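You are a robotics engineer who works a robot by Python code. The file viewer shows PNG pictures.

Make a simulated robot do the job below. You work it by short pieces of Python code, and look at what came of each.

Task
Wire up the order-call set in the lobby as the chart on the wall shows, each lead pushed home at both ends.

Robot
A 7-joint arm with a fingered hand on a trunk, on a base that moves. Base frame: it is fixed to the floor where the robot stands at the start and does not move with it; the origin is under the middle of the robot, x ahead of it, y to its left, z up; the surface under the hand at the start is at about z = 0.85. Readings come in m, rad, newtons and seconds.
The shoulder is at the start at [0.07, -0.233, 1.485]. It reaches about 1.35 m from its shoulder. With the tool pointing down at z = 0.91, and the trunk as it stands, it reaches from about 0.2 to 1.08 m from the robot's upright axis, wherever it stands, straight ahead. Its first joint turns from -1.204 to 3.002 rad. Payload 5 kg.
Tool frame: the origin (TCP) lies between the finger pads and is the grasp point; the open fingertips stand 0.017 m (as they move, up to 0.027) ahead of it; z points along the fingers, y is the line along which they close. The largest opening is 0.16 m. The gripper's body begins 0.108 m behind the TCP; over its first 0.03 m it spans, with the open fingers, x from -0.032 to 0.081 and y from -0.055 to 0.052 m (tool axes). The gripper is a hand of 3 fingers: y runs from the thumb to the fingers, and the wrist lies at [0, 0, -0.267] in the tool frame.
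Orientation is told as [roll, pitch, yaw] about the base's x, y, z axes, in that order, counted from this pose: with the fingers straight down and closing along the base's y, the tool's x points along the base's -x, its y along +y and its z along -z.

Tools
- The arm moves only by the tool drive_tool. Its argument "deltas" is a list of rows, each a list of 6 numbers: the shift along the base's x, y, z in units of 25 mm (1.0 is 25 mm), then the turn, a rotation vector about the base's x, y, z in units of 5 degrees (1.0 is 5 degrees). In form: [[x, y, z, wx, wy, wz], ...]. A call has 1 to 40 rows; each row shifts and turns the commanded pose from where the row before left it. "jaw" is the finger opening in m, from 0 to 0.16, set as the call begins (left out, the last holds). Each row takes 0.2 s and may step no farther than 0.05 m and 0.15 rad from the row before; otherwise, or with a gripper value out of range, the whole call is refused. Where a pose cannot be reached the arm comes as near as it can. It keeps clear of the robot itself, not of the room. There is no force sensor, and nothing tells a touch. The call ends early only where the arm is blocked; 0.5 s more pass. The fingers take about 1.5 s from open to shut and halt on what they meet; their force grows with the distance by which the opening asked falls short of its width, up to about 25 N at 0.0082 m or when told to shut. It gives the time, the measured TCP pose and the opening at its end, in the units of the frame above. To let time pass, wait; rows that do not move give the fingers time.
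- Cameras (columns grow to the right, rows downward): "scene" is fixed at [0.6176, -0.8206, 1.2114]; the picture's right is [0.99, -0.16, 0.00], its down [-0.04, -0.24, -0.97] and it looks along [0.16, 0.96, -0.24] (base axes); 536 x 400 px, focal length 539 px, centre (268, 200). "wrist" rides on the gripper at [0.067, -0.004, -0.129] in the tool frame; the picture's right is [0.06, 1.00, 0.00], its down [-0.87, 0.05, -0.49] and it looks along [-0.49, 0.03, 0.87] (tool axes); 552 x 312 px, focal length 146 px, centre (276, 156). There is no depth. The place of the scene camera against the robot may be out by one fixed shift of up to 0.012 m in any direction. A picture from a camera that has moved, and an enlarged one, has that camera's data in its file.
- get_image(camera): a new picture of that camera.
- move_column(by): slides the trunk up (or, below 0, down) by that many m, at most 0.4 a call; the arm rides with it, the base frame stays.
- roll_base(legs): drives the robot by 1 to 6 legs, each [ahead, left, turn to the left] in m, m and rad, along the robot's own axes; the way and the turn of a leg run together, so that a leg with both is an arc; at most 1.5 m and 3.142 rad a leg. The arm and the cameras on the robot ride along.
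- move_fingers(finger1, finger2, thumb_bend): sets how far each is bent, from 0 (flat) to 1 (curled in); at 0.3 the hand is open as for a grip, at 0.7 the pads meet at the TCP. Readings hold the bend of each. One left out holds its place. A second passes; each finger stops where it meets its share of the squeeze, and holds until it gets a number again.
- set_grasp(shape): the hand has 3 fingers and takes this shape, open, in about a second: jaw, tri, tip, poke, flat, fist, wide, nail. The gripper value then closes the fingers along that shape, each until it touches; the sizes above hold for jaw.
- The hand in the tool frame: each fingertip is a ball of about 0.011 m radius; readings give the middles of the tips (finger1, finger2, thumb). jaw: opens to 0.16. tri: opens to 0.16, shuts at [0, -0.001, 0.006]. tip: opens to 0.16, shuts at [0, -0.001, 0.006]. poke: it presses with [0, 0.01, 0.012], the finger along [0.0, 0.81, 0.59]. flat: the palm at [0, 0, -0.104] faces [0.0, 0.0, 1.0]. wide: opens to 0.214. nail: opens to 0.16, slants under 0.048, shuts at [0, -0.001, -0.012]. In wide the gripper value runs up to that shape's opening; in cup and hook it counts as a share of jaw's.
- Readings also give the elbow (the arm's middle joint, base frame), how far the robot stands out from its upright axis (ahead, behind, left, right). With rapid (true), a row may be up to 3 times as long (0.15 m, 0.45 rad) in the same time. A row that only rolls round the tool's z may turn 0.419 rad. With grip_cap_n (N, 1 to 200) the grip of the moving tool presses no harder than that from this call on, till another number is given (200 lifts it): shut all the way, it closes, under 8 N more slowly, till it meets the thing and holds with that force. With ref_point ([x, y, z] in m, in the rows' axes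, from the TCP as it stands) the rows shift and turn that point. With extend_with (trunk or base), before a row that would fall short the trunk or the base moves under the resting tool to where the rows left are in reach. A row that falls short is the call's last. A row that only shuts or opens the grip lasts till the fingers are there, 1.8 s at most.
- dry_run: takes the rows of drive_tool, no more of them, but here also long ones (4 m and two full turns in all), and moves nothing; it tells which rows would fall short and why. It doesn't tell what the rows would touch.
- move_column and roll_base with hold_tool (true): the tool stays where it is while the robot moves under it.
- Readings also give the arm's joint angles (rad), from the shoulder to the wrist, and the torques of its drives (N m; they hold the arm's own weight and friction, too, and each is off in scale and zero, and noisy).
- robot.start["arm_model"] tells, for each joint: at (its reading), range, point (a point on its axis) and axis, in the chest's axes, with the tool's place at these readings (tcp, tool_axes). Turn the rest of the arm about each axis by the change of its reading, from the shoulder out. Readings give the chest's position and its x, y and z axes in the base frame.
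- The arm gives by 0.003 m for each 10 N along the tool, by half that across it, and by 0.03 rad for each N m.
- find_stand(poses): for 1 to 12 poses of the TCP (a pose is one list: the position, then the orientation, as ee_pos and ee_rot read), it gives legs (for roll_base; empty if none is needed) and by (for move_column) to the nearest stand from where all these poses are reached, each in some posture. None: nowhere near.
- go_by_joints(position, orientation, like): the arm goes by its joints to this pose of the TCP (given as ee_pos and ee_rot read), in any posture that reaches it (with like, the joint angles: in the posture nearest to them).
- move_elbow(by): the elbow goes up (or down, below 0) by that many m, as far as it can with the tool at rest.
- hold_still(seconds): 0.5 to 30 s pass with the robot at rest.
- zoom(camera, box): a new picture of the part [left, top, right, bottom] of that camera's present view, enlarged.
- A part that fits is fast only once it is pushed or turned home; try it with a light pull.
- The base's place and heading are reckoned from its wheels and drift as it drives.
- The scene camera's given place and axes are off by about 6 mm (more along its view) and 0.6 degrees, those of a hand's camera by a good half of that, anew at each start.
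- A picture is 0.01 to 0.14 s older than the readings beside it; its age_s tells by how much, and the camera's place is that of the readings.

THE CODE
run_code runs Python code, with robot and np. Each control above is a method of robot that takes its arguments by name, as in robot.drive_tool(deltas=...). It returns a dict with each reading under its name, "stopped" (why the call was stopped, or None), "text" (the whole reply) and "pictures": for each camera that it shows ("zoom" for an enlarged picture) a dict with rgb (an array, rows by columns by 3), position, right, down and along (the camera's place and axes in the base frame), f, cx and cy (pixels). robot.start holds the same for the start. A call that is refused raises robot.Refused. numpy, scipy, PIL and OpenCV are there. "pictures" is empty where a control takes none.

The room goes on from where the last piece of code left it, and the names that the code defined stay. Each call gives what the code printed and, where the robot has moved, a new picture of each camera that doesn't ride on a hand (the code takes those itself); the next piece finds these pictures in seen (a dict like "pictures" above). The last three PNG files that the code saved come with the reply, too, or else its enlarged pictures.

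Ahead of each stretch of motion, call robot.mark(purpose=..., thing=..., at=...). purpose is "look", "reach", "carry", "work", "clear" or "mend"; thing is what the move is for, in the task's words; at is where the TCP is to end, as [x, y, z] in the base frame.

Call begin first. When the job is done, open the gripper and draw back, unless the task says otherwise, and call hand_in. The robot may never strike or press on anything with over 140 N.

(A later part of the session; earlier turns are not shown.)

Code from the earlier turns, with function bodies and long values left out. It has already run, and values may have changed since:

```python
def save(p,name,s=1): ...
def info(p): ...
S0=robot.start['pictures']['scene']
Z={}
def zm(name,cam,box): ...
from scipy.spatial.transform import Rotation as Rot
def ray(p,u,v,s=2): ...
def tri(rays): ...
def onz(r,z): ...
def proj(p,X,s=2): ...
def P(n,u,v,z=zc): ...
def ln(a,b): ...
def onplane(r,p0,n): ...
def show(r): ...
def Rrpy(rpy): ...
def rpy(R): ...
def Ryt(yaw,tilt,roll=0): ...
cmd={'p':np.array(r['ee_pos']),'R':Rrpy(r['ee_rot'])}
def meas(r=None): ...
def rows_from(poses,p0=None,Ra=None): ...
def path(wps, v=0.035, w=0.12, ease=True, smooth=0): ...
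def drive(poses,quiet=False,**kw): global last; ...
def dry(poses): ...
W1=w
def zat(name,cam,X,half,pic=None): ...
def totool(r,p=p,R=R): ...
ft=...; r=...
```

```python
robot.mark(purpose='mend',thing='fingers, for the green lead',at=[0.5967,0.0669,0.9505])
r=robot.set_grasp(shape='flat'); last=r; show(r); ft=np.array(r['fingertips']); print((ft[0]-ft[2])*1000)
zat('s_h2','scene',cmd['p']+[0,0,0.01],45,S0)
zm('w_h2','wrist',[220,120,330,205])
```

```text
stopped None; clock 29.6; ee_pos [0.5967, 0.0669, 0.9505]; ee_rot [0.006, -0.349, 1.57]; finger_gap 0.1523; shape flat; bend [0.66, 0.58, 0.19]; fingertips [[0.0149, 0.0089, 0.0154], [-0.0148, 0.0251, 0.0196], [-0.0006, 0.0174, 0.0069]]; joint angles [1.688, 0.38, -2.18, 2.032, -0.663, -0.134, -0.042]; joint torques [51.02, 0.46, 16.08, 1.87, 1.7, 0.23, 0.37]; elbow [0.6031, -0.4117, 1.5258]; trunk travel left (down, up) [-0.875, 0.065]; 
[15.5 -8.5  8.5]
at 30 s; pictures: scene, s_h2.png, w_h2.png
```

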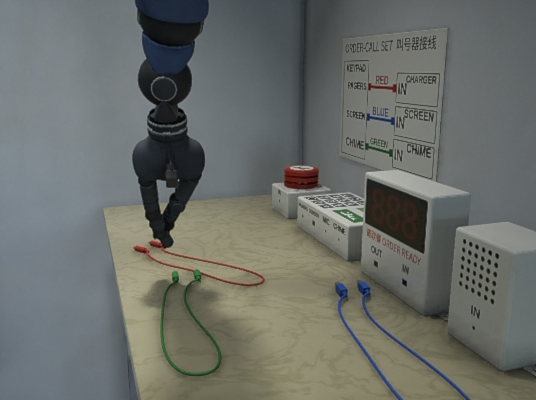

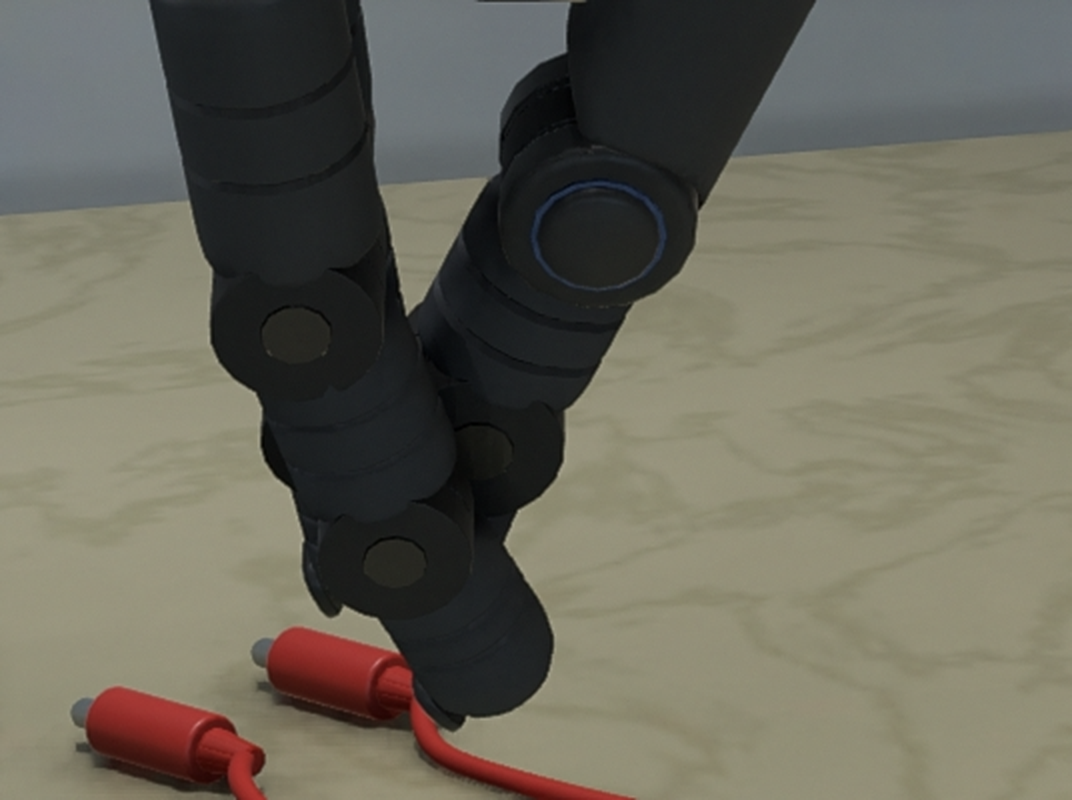

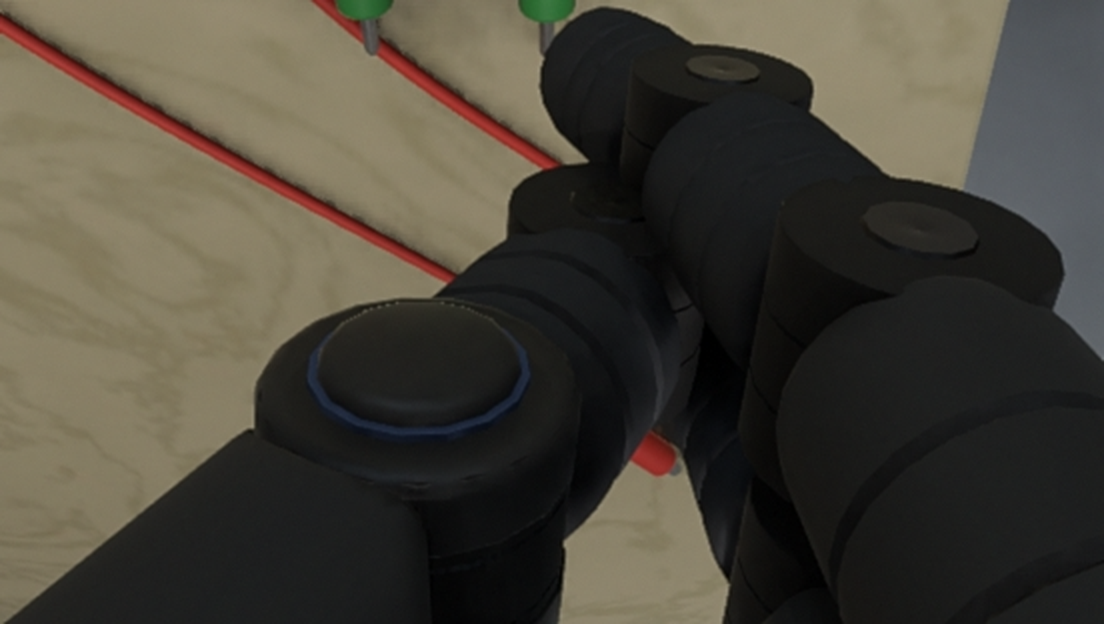

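```python
robot.mark(purpose='mend',thing='fingers, for the green lead',at=[0.5967,0.0669,0.9505])
r=robot.set_grasp(shape='nail'); last=r; show(r); ft=np.array(r['fingertips']); print((ft[0]-ft[2])*1000)
zat('s_h2','scene',cmd['p']+[0,0,0.02],70,S0)
```

```text
stopped None; clock 30.5; ee_pos [0.5968, 0.0669, 0.9505]; ee_rot [0.006, -0.349, 1.57]; finger_gap 0.1599; shape nail; bend [0.31, 0.33, 0.3]; fingertips [[0.0152, 0.0883, 0.008], [-0.0155, 0.0856, 0.0103], [0.0001, -0.0882, 0.0074]]; joint angles [1.688, 0.38, -2.18, 2.032, -0.663, -0.134, -0.042]; joint torques [49.52, 0.28, 12.9, 2.53, 1.46, -0.08, 0.18]; elbow [0.6031, -0.4117, 1.5258]; trunk travel left (down, up) [-0.875, 0.065]; 
[ 15.1 176.5   0.6]
at 30 s; pictures: scene, s_h2.png
```

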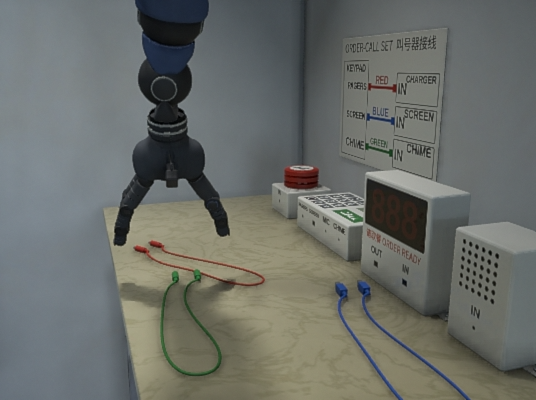

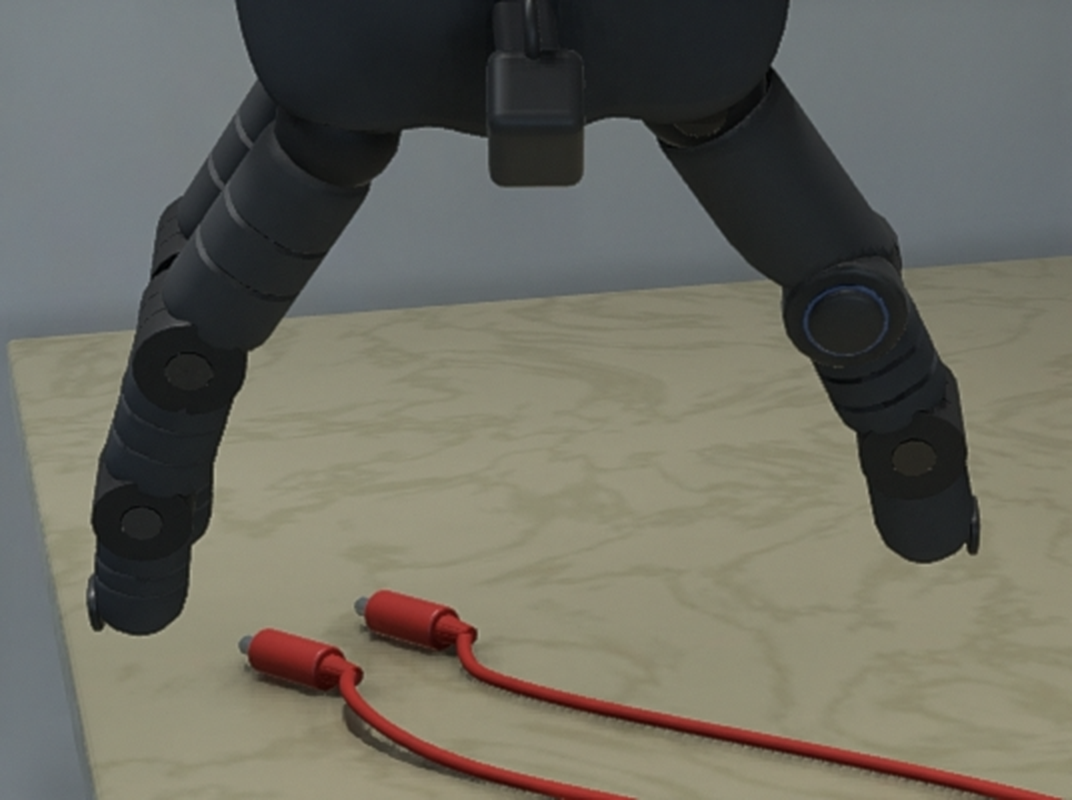

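```python
def Rg(yaw,th=18,phi=28,roll=0):
    y,t,f=np.radians([yaw,th,phi])
    a=np.array([np.cos(y),np.sin(y),0]);n=np.array([-np.sin(y),np.cos(y),0]);u=np.array([0,0,1.])
    f0=np.cos(t)*a+np.sin(t)*u; z=np.sin(t)*a-np.cos(t)*u
    M=np.column_stack([-np.cos(f)*f0-np.sin(f)*n,-np.sin(f)*f0+np.cos(f)*n,z])
    return Rot.from_rotvec(a*np.radians(roll)).as_matrix()@M
PC=np.array([-0.0075,0.0,0.0058])
def pinch_pose(X,R,pc=None): return (np.array(X)-R@(PC if pc is None else pc),R)
robot.mark(purpose='reach',thing='green lead',at=[0.5965,0.0815,0.87])
r=drive(path([pinch_pose([0.5975,0.078,0.915],Rg(93))]),jaw=0.026)
w=robot.get_image(camera='wrist')['pictures']['wrist']; W3=w; save(w,'w3.png',2)
zat('s_h3','scene',cmd['p']+[0,0,-0.01],60,S0)
zat('w_g3','wrist',[0.615,0.085,0.856],70,w)
```

```text
stopped None; clock 32.4; ee_pos [0.6011, 0.0704, 0.9198]; ee_rot [-0.152, -0.278, 2.134]; finger_gap 0.0467; shape nail; bend [0.67, 0.66, 0.43]; fingertips [[0.015, 0.0263, -0.0107], [-0.0149, 0.0279, -0.0111], [0.0001, -0.0405, -0.0055]]; joint angles [1.658, 0.337, -2.204, 1.976, -0.661, -0.127, -0.59]; joint torques [51.42, 0.16, 15.44, 3.57, 1.42, -0.19, 0.1]; elbow [0.6103, -0.3898, 1.5063]; trunk travel left (down, up) [-0.875, 0.065]; 
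err mm [-0.3  0.3  1.3] deg [0.1  0.02 0.05]
at 33 s; pictures: scene, w3.png, s_h3.png, w_g3.png
```

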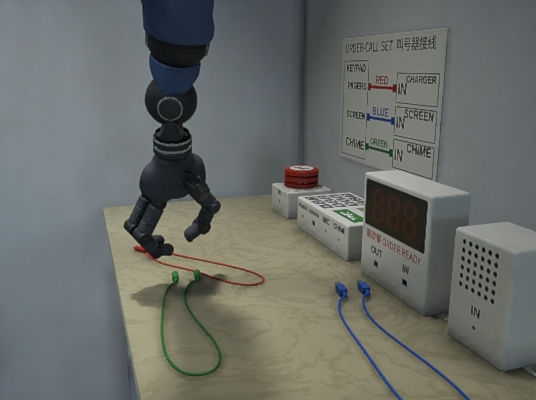

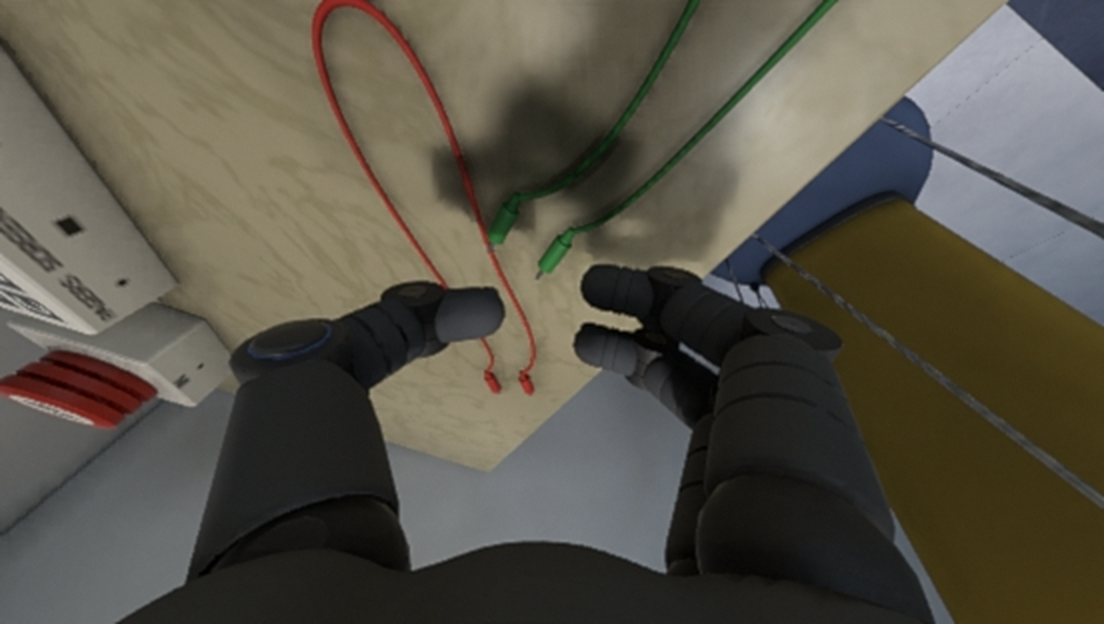

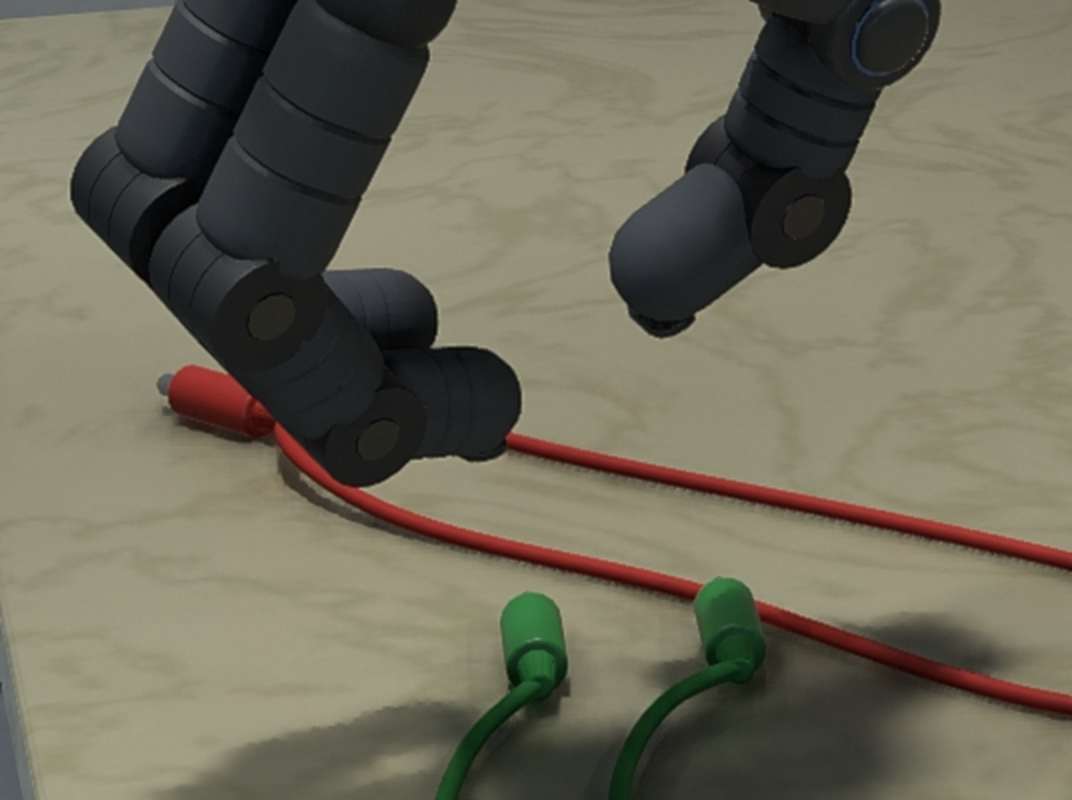

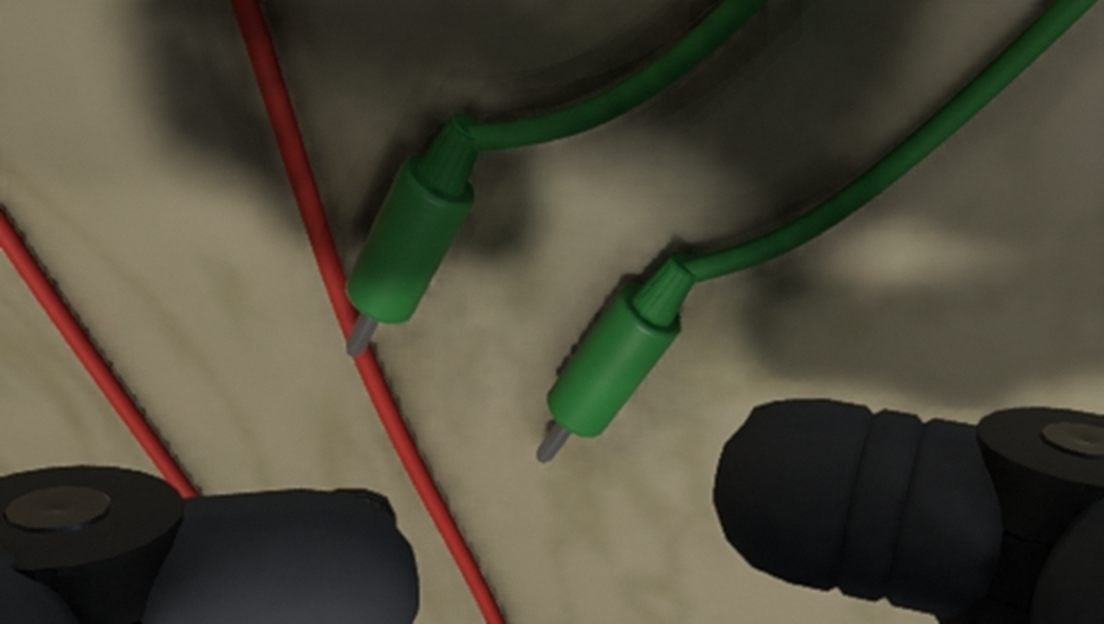

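```python
robot.mark(purpose='reach',thing='green lead',at=[0.5965,0.0815,0.87])
r=robot.move_fingers(finger2=0.645,thumb_bend=0.655); last=r; show(r)
w=robot.get_image(camera='wrist')['pictures']['wrist']; W3=w; save(w,'w3.png',2)
zat('s_h3','scene',cmd['p']+[0,0,-0.01],60,S0)
zat('w_g3','wrist',[0.60,0.11,0.856],70,w)
```

```text
stopped None; clock 34.1; ee_pos [0.6011, 0.0705, 0.9198]; ee_rot [-0.152, -0.28, 2.132]; finger_gap 0.0248; shape fingers; bend [0.69, 0.7, 0.66]; fingertips [[0.0154, 0.0238, -0.0117], [-0.0147, 0.0154, -0.0003], [-0.0002, -0.0127, -0.0045]]; joint angles [1.658, 0.337, -2.204, 1.976, -0.661, -0.129, -0.588]; joint torques [53.03, 1.31, 16.91, 2.07, 1.6, -0.06, 0.25]; elbow [0.6103, -0.3898, 1.5063]; trunk travel left (down, up) [-0.875, 0.065];
at 34 s; pictures: scene, w3.png, s_h3.png, w_g3.png
```

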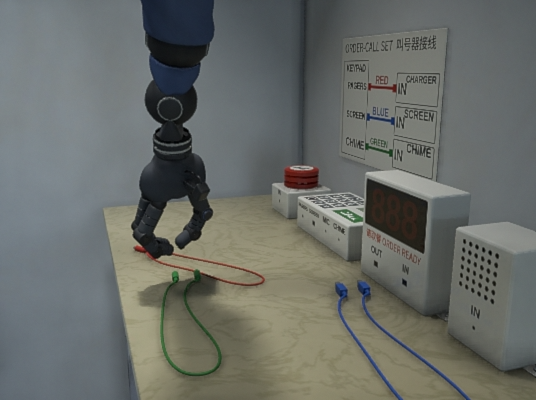

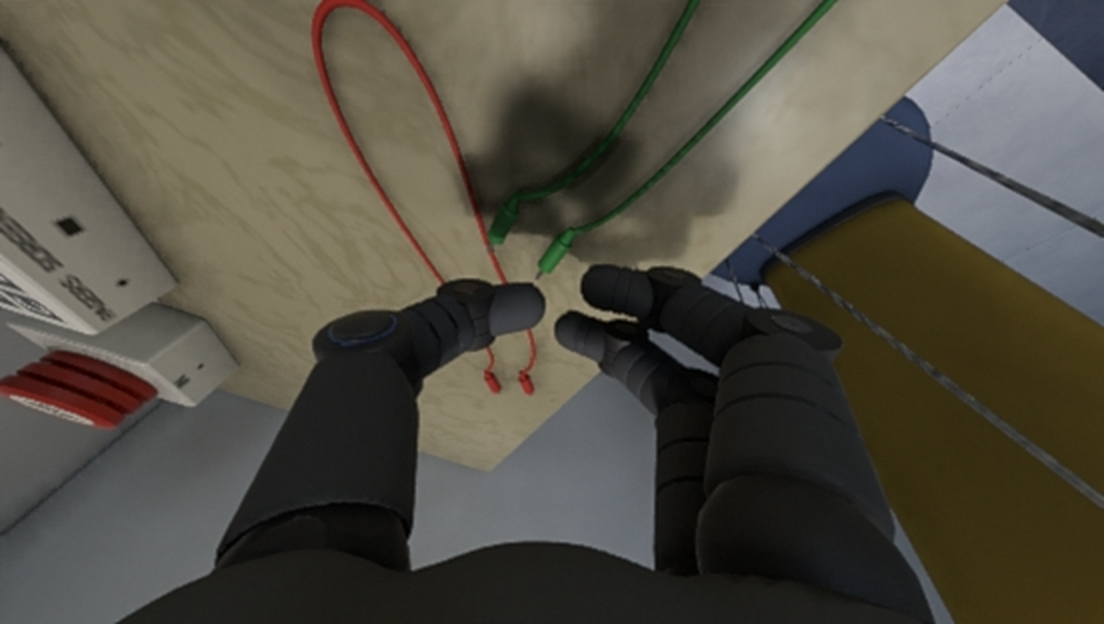

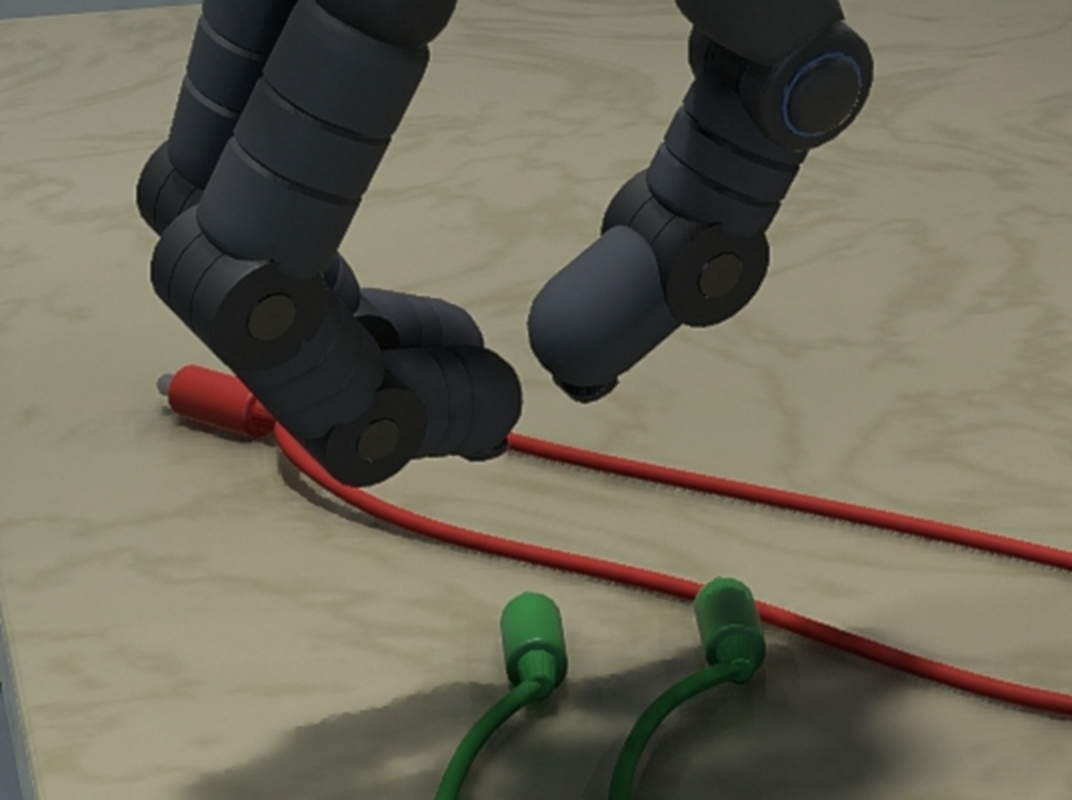

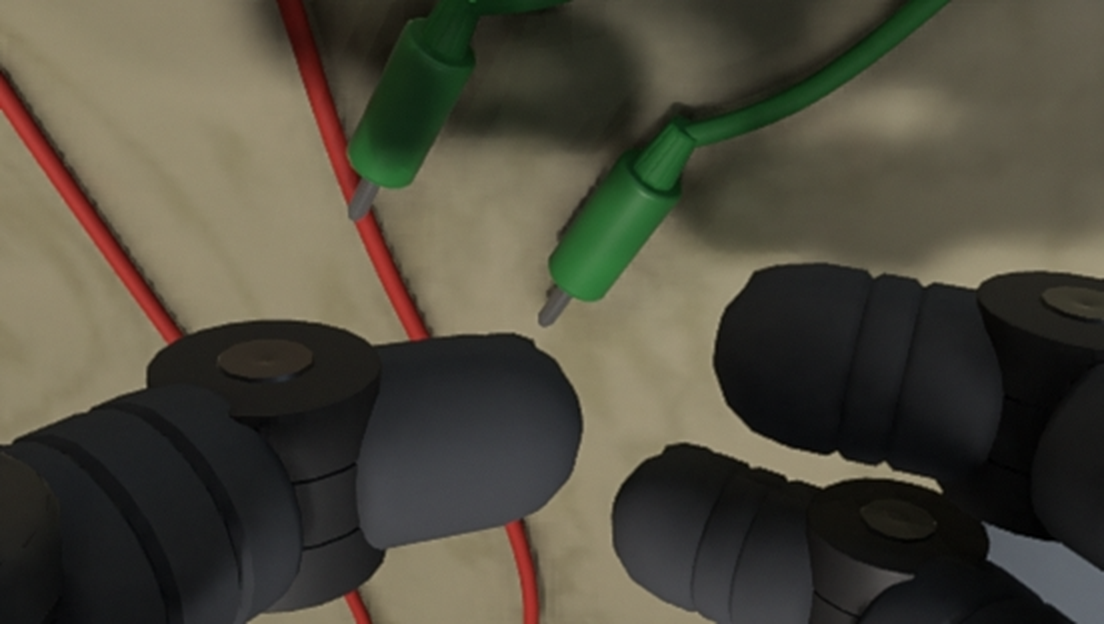

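```python
r=robot.move_fingers(finger2=0.62,thumb_bend=0.62); last=r; show(r)
zat('s_h3','scene',cmd['p']+[0,0,-0.01],60,S0)
```

```text
stopped None; clock 35.4; ee_pos [0.6011, 0.0705, 0.9198]; ee_rot [-0.152, -0.278, 2.132]; finger_gap 0.0391; shape fingers; bend [0.69, 0.62, 0.62]; fingertips [[0.0154, 0.0238, -0.0117], [-0.0151, 0.0266, 0.0058], [-0.0007, -0.0261, 0.0037]]; joint angles [1.658, 0.337, -2.204, 1.976, -0.661, -0.129, -0.588]; joint torques [52.21, 2.06, 16.22, 1.57, 1.73, -0.18, 0.29]; elbow [0.6103, -0.3898, 1.5063]; trunk travel left (down, up) [-0.875, 0.065];
at 35 s; pictures: scene, s_h3.png
```

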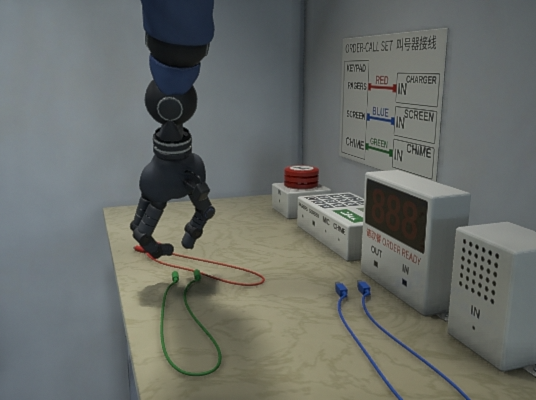

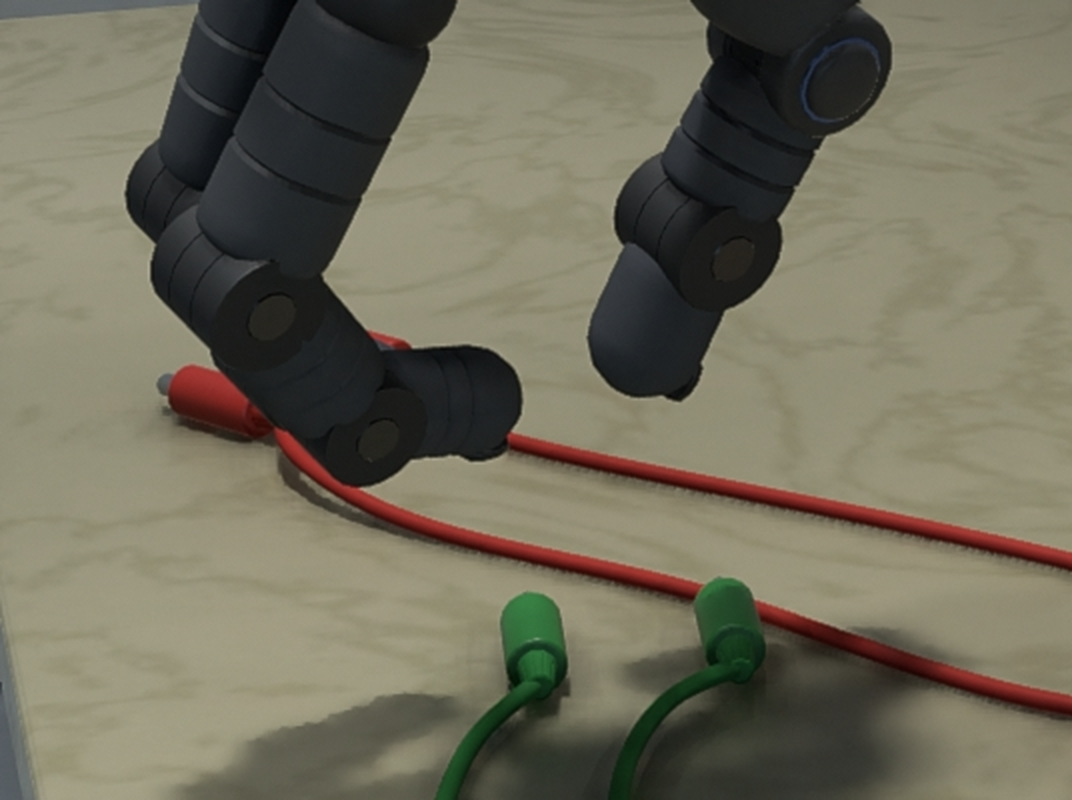

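```python
w=robot.get_image(camera='wrist')['pictures']['wrist']; W3=w
zat('w3_sock','wrist',[0.885,0.36,0.883],55,w)
zat('w3_red','wrist',[0.545,0.262,0.856],46,w)
zat('w3_g','wrist',[0.60,0.13,0.856],75,w)
```

```text
at 35 s; pictures: w3_sock.png, w3_red.png, w3_g.png
```

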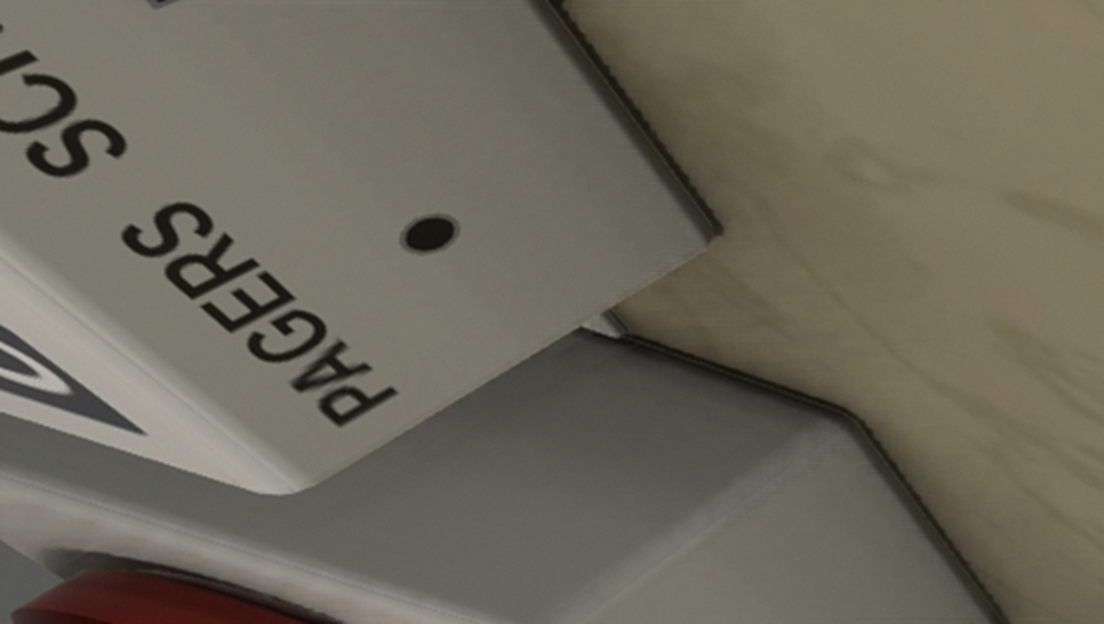

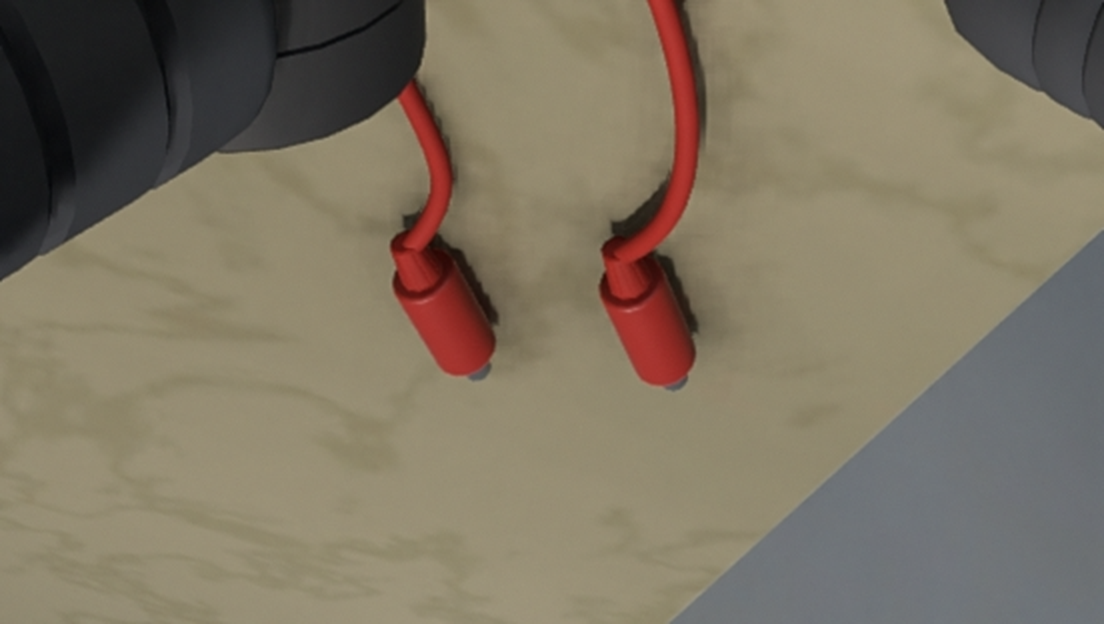

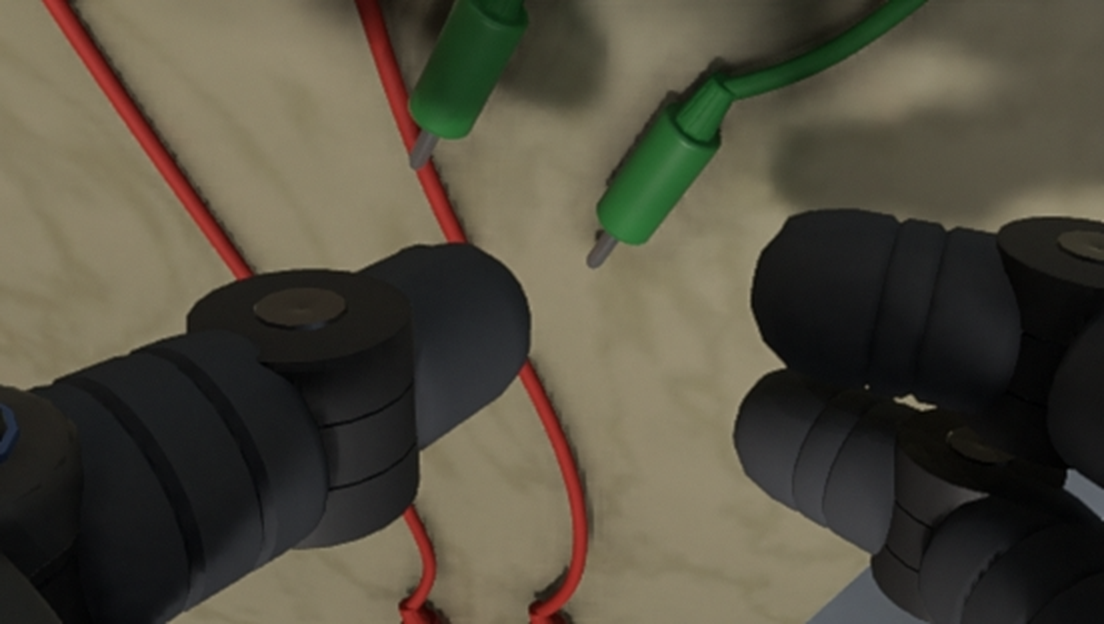

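```python
from scipy.optimize import least_squares
from scipy import ndimage as ndi
def blob(p,u,v,rad=40):
    g=np.asarray(p['rgb']).astype(float).mean(2); u0,v0=u/2,v/2; r=rad/2
    x0,x1,y0,y1=int(max(u0-r,0)),int(min(u0+r+1,g.shape[1])),int(max(v0-r,0)),int(min(v0+r+1,g.shape[0]))
    sub=g[y0:y1,x0:x1]; bg=np.percentile(sub,70); iy,ix=int(v0)-y0,int(u0)-x0
    mn=sub[max(iy-2,0):iy+3,max(ix-2,0):ix+3].min()
    a=np.clip((bg-sub)/(bg-mn),0,1); lab,_=ndi.label(a>0.5)
    yy,xx=np.mgrid[:sub.shape[0],:sub.shape[1]]; d=np.where(lab>0,(yy-iy)**2+(xx-ix)**2,1e9); L=lab.flat[d.argmin()]
    m=ndi.binary_dilation(lab==L,iterations=1); wt=np.clip((a-0.3)/0.4,0,1)*m
    return 2*(x0+0.5+(wt*xx).sum()/wt.sum()),2*(y0+0.5+(wt*yy).sum()/wt.sum())
OBS=[]
def ob(p,name,u,v,sig=2.0,b=0):
    if isinstance(p,str): p=Z[p]
    if b: u,v=blob(p,u,v,b)
    OBS.append((p,name,float(u),float(v),sig)); return u,v
def iswrist(p): return p['rgb'].shape[0]==312
def Rc(p):
    M=np.column_stack([p['right'],p['down'],p['along']]).astype(float); U,_,V=np.linalg.svd(M); return U@V
def vkey(p): return tuple(np.round(np.array(p['position'])*2000).astype(int))
CAL={'w':np.zeros(6),'s':np.zeros(6),'v':{}}; LM={}
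def campose(p,cal=None,perview=True):
    cal=cal or CAL; R=Rc(p); o=np.array(p['position'],float); d=cal['w'] if iswrist(p) else cal['s']
    if iswrist(p) and perview: d=d+cal['v'].get(vkey(p),0)
    return o+R@d[:3],R@Rot.from_rotvec(d[3:]).as_matrix()
def cproj(p,X,cal=None):
    o,R=campose(p,cal); q=(np.array(X)-o)@R
    return 2*np.stack([p['cx']+p['f']*q[...,0]/q[...,2],p['cy']+p['f']*q[...,1]/q[...,2]],-1)
def cray(p,u,v):
    if isinstance(p,str): p=Z[p]
    o,R=campose(p); d=R@np.array([(u/2-p['cx'])/p['f'],(v/2-p['cy'])/p['f'],1]); return o,d/np.linalg.norm(d)
FIX={}  # landmarks known from the hand's readings: name -> (position, sigma)
def BA(extra=None,verbose=True,sv=(0.0003,0.0012)):
    names=sorted({o[1] for o in OBS}); views=sorted({vkey(o[0]) for o in OBS if iswrist(o[0])})
    for nme in names:
        if nme not in LM:
            rs=[cray(o[0],o[2],o[3]) for o in OBS if o[1]==nme]
            LM[nme]=FIX[nme][0] if nme in FIX else (tri(rs)[0] if len({tuple(np.round(a[0],3)) for a in rs})>1 else onz(rs[0],0.885))
    x0=np.r_[CAL['w'],CAL['s'],np.concatenate([CAL['v'].get(v,np.zeros(6)) for v in views]),np.concatenate([LM[k] for k in names])]
    RC=[Rc(o[0]) for o in OBS]; VK=[vkey(o[0]) if iswrist(o[0]) else None for o in OBS]
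    RCa=np.array(RC); Oa=np.array([o[0]['position'] for o in OBS],float); K=np.array([[o[0]['f'],o[0]['cx'],o[0]['cy']] for o in OBS]); UV=np.array([[o[2],o[3]] for o in OBS]); SG=np.array([o[4] for o in OBS])
    vi=np.array([views.index(k) if k else -1 for k in VK]); li=np.array([names.index(o[1]) for o in OBS]); nv=len(views)
    def unpack(x): return x[:6],x[6:12],x[12:12+6*nv].reshape(-1,6),x[12+6*nv:].reshape(-1,3)
    def rep(x):
        w,s,V,L=unpack(x); D=np.where((vi>=0)[:,None],w+V[vi],s)
        q=np.einsum('nij,ni->nj',RCa,L[li]-Oa)-D[:,:3]; q=Rot.from_rotvec(-D[:,3:]).apply(q)
        return 2*(K[:,1:]+K[:,:1]*q[:,:2]/q[:,2:])-UV
    def res(x):
        w,s,V,L=unpack(x); Ld=dict(zip(names,L)); e=rep(x)/SG[:,None]; e=e/(1+(e/2.5)**2)**0.25
        out=[e.ravel(),w[:3]/0.003,w[3:]/0.006,s[:3]/0.010,s[3:]/0.010,(V[:,:3]/sv[0]).ravel(),(V[:,3:]/sv[1]).ravel()]
        out+=[(Ld[k]-FIX[k][0])/FIX[k][1] for k in FIX if k in Ld]
        if extra: out.append(np.array(extra(Ld)))
        return np.concatenate(out)
    sol=least_squares(res,x0,x_scale=1e-3); w,s,V,L=unpack(sol.x)
    CAL.update(w=w,s=s,v=dict(zip(views,V))); LM.update(zip(names,L))
    sd=np.sqrt(np.diag(np.linalg.pinv(sol.jac.T@sol.jac))); sw,ss,_,sL=unpack(sd)
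    print('cost',round(2*sol.cost,1),'dof',len(sol.fun)-len(x0))
    print('wrist mm',np.round(w[:3]*1000,2),'+-',np.round(sw[:3]*1000,2),'deg',np.round(np.degrees(w[3:]),2),'+-',np.round(np.degrees(sw[3:]),2))
    print('scene mm',np.round(s[:3]*1000,2),'+-',np.round(ss[:3]*1000,2),'deg',np.round(np.degrees(s[3:]),2),'+-',np.round(np.degrees(ss[3:]),2))
    e=rep(sol.x)
    for o,ee in zip(OBS,e):
        if np.linalg.norm(ee)>2.5*o[4]: print('  outlier',o[1],round(o[2]),round(o[3]),np.round(ee,1))
    if verbose:
        for k,l,q in zip(names,L,sL):
            if verbose is True or k in verbose: print(f'{k:10s}',l,np.round(q*1000,2))
for a in [('s_key','PAGERS',212,252),('s_key','SCREEN',342,336),('s_key','MIC',484,430),('s_key','CHIME',642,533),('s_chg','chgIN',289,485),('s_blue','OUT',605,224),('s_blue','scrIN',948,449),('s_chime','chimeIN',401,571),
          ('w_key','PAGERS',436,226),('w_key','SCREEN',267,241),('w_key','MIC',100,255),('w_blue','CHIME',883,441),('w_blue','MIC',1080,425),('w_key','chgIN',875,188),('w_blue','OUT',434,481)]:
    print(a,np.round(ob(*a,sig=1.0,b=70 if a[1] in('SCREEN','OUT','scrIN') else 30),1))
print(ob('w3_sock','PAGERS',430,234,sig=1.5,b=50))
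print(ob(W3,'SCREEN',68,226,sig=0.6,b=20),ob(W3,'chgIN',200,366,sig=0.6,b=7))
print(ob(W1,'CHIME',157,296,sig=0.6,b=8),ob(W1,'MIC',227,339,sig=0.6,b=7),ob(W1,'SCREEN',278,369,sig=0.6,b=10))
ob('w_red','g1tip',275.5,376,1.5);ob('w_red','g2tip',293.5,511,1.5);ob('w_g1','g1tip',610,453,1.5);ob('w_g1','g2tip',391,449,1.5);ob('w3_g','g1tip',595,260,1.5);ob('w3_g','g2tip',417,162,1.5)
ob('w_red','r1tip',772,85,2);ob('w_red','r2tip',861,215,2);ob('s_red','r1tip',112,270,2);ob('s_red','r2tip',292,210,2);ob('w3_red','r1tip',675,378,2);ob('w3_red','r2tip',478,368,2)
ob('s_red','g1tail',607,674,3);ob('s_red','g2tail',874,652,3);ob('w_red','g1tail',123,374,2);ob('w_red','g2tail',151,509,2);ob('w_g1','g1tail',610,202,3);ob('w_g1','g2tail',352,199,3);ob('w3_g','g1tail',720,88,3)
SOCK=['PAGERS','SCREEN','MIC','CHIME','chgIN','OUT','scrIN','chimeIN']
def extra(L):
    d=L['CHIME']-L['PAGERS']; d=d/np.linalg.norm(d[:2]); nn=np.array([-d[1],d[0],0]); out=[]
    for k in SOCK[1:]:
        out+=[(L[k]-L['PAGERS'])@nn/(0.0002 if k in SOCK[:4] else 0.001),(L[k][2]-L['PAGERS'][2])/(0.0001 if k in SOCK[:4] else 0.0005)]
    out+=[(L[k][2]-L['g1tip'][2])/0.0003 for k in('g2tip','g1tail','g2tail')]
    return out
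BA(extra)
```

```text
('s_key', 'PAGERS', 212, 252) [212.4 252.1]
('s_key', 'SCREEN', 342, 336) [341.8 336.8]
('s_key', 'MIC', 484, 430) [484.5 430.2]
('s_key', 'CHIME', 642, 533) [641.9 533.3]
('s_chg', 'chgIN', 289, 485) [289.1 485.3]
('s_blue', 'OUT', 605, 224) [605.  225.2]
('s_blue', 'scrIN', 948, 449) [947.9 449.6]
('s_chime', 'chimeIN', 401, 571) [401.5 571.6]
('w_key', 'PAGERS', 436, 226) [436.8 226.3]
('w_key', 'SCREEN', 267, 241) [267.9 241. ]
('w_key', 'MIC', 100, 255) [100.6 255.6]
('w_blue', 'CHIME', 883, 441) [883.2 441.6]
('w_blue', 'MIC', 1080, 425) [1080.5  424.4]
('w_key', 'chgIN', 875, 188) [874.6 188.1]
('w_blue', 'OUT', 434, 481) [434.6 480.9]
(np.float64(429.950954411231), np.float64(234.3436115411829))
(np.float64(69.64115446285409), np.float64(226.5497594869054)) (np.float64(200.83177086030975), np.float64(366.4433107163205))
(np.float64(157.78123456790124), np.float64(296.4548148148148)) (np.float64(227.92412451361866), np.float64(339.2684824902724)) (np.float64(278.742665549036), np.float64(370.29170159262367))
cost 10.9 dof 55
wrist mm [1.59 1.81 0.47] +- [0.85 1.65 2.17] deg [-0.16 -0.02  0.02] +- [0.11 0.16 0.21]
scene mm [  1.08  -9.48 -15.09] +- [3.77 2.58 3.65] deg [-0.08  0.13  0.29] +- [0.06 0.21 0.16]
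CHIME      [0.9224 0.1568 0.8877] [1.17 1.26 2.79]
MIC        [0.9119 0.218  0.8877] [1.22 1.22 2.79]
OUT        [0.9469 0.0149 0.8876] [1.28 1.55 2.83]
PAGERS     [0.8909 0.3404 0.8877] [1.44 1.33 2.79]
SCREEN     [0.9014 0.2792 0.8877] [1.31 1.24 2.79]
chgIN      [0.8644 0.4955 0.8876] [1.86 1.83 2.83]
chimeIN    [ 0.9896 -0.2348  0.8877] [1.92 2.42 2.83]
g1tail     [0.6001 0.0641 0.8594] [0.76 0.85 2.67]
g1tip      [0.5977 0.1113 0.8593] [0.66 0.84 2.67]
g2tail     [0.6391 0.0662 0.8593] [0.73 0.84 2.67]
g2tip      [0.6367 0.1132 0.8594] [0.61 0.79 2.68]
r1tip      [0.5148 0.2617 0.8601] [0.85 1.14 2.61]
r2tip      [0.5442 0.2905 0.8599] [0.86 1.14 2.62]
scrIN      [ 0.962  -0.0741  0.8877] [1.48 2.05 2.83]
at 35 s; pictures: none, as the robot has not moved
```

```python
def ball(p,u,v,r,a0,a1):
    if isinstance(p,str): p=Z[p]
    g=np.asarray(p['rgb']).astype(float).mean(2); pts=[]
    for a in np.radians(np.linspace(a0,a1,25)):
        t=np.arange(r-14,r+14,0.25); x=(u+t*np.cos(a))/2-0.5; y=(v+t*np.sin(a))/2-0.5
        s=ndi.map_coordinates(g,[y,x],order=1); d=ndi.gaussian_filter1d(s,5,order=1); k=d.argmax(); pts.append((u+t[k]*np.cos(a),v+t[k]*np.sin(a)))
    pts=np.array(pts); D=np.c_[(pts[:,0]/2-p['cx'])/p['f'],(pts[:,1]/2-p['cy'])/p['f'],np.ones(len(pts))]; D/=np.linalg.norm(D,axis=1)[:,None]
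    def f(x):
        c=np.array([(x[0]/2-p['cx'])/p['f'],(x[1]/2-p['cy'])/p['f'],1]); c/=np.linalg.norm(c); return (np.arccos(np.clip(D@c,-1,1))-x[2]/2/p['f'])*2*p['f']
    s=least_squares(f,[u,v,r],loss='soft_l1'); return s.x,np.std(s.fun)
p1,R1=np.array([0.5968,0.067,0.9506]),Rrpy([0.006,-0.349,1.57]); p3,R3=meas()
FIX['th1']=(p1+R1@np.array([0,-0.0291,0.0053]),0.0007); FIX['th3']=(p3+R3@np.array(last['fingertips'][2]),0.0007)
for nm,pic,a in [('th1','s_h1b',(724,496,70,85,205)),('th1','w_h1',(335,268,78,-95,45)),('th3','s_h3',(647,338,59,85,205)),('th3','w3_g',(452,322,79,-95,45))]:
    x,e=ball(pic,*a); print(nm,pic,x,e,'radius mm',x[2]/2/Z[pic]['f']*np.linalg.norm(FIX[nm][0]-Z[pic]['position'])*1000); ob(pic,nm,x[0],x[1],2.5)
BA(extra)
```

```text
th1 s_h1b [725.5983 494.4374  71.2574] 0.3790686662443722 radius mm 11.453808145167917
th1 w_h1 [327.0828 273.5719  83.3939] 0.5509684124533444 radius mm 11.974044969195988
th3 s_h3 [648.2362 338.2495  58.9034] 0.5769174107067995 radius mm 11.630650876614993
th3 w3_g [446.0002 327.662   83.99  ] 1.310434945110655 radius mm 11.78687660243097
cost 21.4 dof 63
wrist mm [2.39 0.37 3.76] +- [0.63 0.65 1.14] deg [-0.06 -0.02  0.13] +- [0.09 0.15 0.2 ]
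scene mm [ -2.21  -5.81 -13.41] +- [3.24 1.11 3.51] deg [-0.09  0.25  0.33] +- [0.06 0.19 0.16]
CHIME      [0.9215 0.1575 0.8835] [1.08 1.1  1.07]
MIC        [0.9112 0.2186 0.8835] [1.16 1.04 1.07]
OUT        [0.9457 0.0156 0.8834] [1.11 1.43 1.11]
PAGERS     [0.8905 0.341  0.8835] [1.41 1.1  1.07]
SCREEN     [0.9008 0.2798 0.8836] [1.28 1.03 1.07]
chgIN      [0.8643 0.4963 0.8834] [1.84 1.55 1.14]
chimeIN    [ 0.9878 -0.2344  0.8836] [1.67 2.38 1.15]
g1tail     [0.5991 0.0653 0.8555] [0.54 0.67 0.81]
g1tip      [0.5968 0.1125 0.8555] [0.46 0.63 0.8 ]
g2tail     [0.6381 0.0673 0.8554] [0.52 0.66 0.82]
g2tip      [0.6358 0.1144 0.8556] [0.41 0.58 0.83]
r1tip      [0.5142 0.263  0.8562] [0.72 0.99 0.76]
r2tip      [0.5436 0.2918 0.856 ] [0.75 0.98 0.77]
scrIN      [ 0.9606 -0.0735  0.8836] [1.28 2.   1.14]
th1        [0.6267 0.069  0.9463] [0.44 0.58 0.56]
th3        [0.623  0.0843 0.9195] [0.43 0.59 0.56]
at 35 s; pictures: none, as the robot has not moved
```

```python
def tips(r=None):
    r=r or last; p,R=meas(r); return np.array([p+R@np.array(t) for t in r['fingertips']])
def err():
    p,R=meas(); return p-cmd['p']
def wpic(): return robot.get_image(camera='wrist')['pictures']['wrist']
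robot.mark(purpose='reach',thing='green lead',at=[0.602,0.077,0.866])
r=robot.move_fingers(finger2=0.64,thumb_bend=0.66); last=r; show(r)
a=LM['g1tip']-LM['g1tail']; a[2]=0; a/=np.linalg.norm(a); yaw=np.degrees(np.arctan2(a[1],a[0]))
X=LM['g1tip']-a*0.0283; X[2]=0.8635; print(X,yaw)
e=err()
r=drive(path([pinch_pose(X+[0,0,0.025]-e,Rg(yaw))],v=0.015)[:-1]+[pinch_pose(X+[0,0,h]-e,Rg(yaw)) for h in (0.022,0.012,0.005,0.001,0)])
print(tips())
zat('s_g','scene',X,45,S0); zat('w_g','wrist',X,60)
```

```text
stopped None; clock 36.3; ee_pos [0.6011, 0.0705, 0.9198]; ee_rot [-0.152, -0.278, 2.132]; finger_gap 0.0339; shape fingers; bend [0.69, 0.64, 0.66]; fingertips [[0.0154, 0.0238, -0.0117], [-0.0155, 0.023, 0.0058], [0.0003, -0.0203, 0.0049]]; joint angles [1.658, 0.337, -2.204, 1.976, -0.661, -0.129, -0.588]; joint torques [51.05, 0.76, 16.61, 3.22, 1.48, -0.03, 0.45]; elbow [0.6103, -0.3898, 1.5063]; trunk travel left (down, up) [-0.875, 0.065]; 
[0.5982 0.0843 0.8635] 92.80299041421783
stopped None; clock 37.7; ee_pos [0.6014, 0.0774, 0.8669]; ee_rot [-0.15, -0.28, 2.132]; finger_gap 0.0339; shape fingers; bend [0.69, 0.64, 0.66]; fingertips [[0.0154, 0.0238, -0.0117], [-0.0142, 0.0217, 0.0057], [0.0003, -0.0203, 0.0049]]; joint angles [1.538, 0.335, -2.176, 1.899, -0.672, -0.173, -0.667]; joint torques [51.51, 2.43, 15.18, 2.77, 1.34, -0.28, 0.33]; elbow [0.6097, -0.3874, 1.4476]; trunk travel left (down, up) [-0.875, 0.065]; 
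err mm [-1.   1.5  1.3] deg [0.14 0.18 0.16]
[[0.5891 0.0495 0.8703]
 [0.5754 0.0801 0.8623]
 [0.6189 0.0887 0.8651]]
at 38 s; pictures: scene, s_g.png, w_g.png
```

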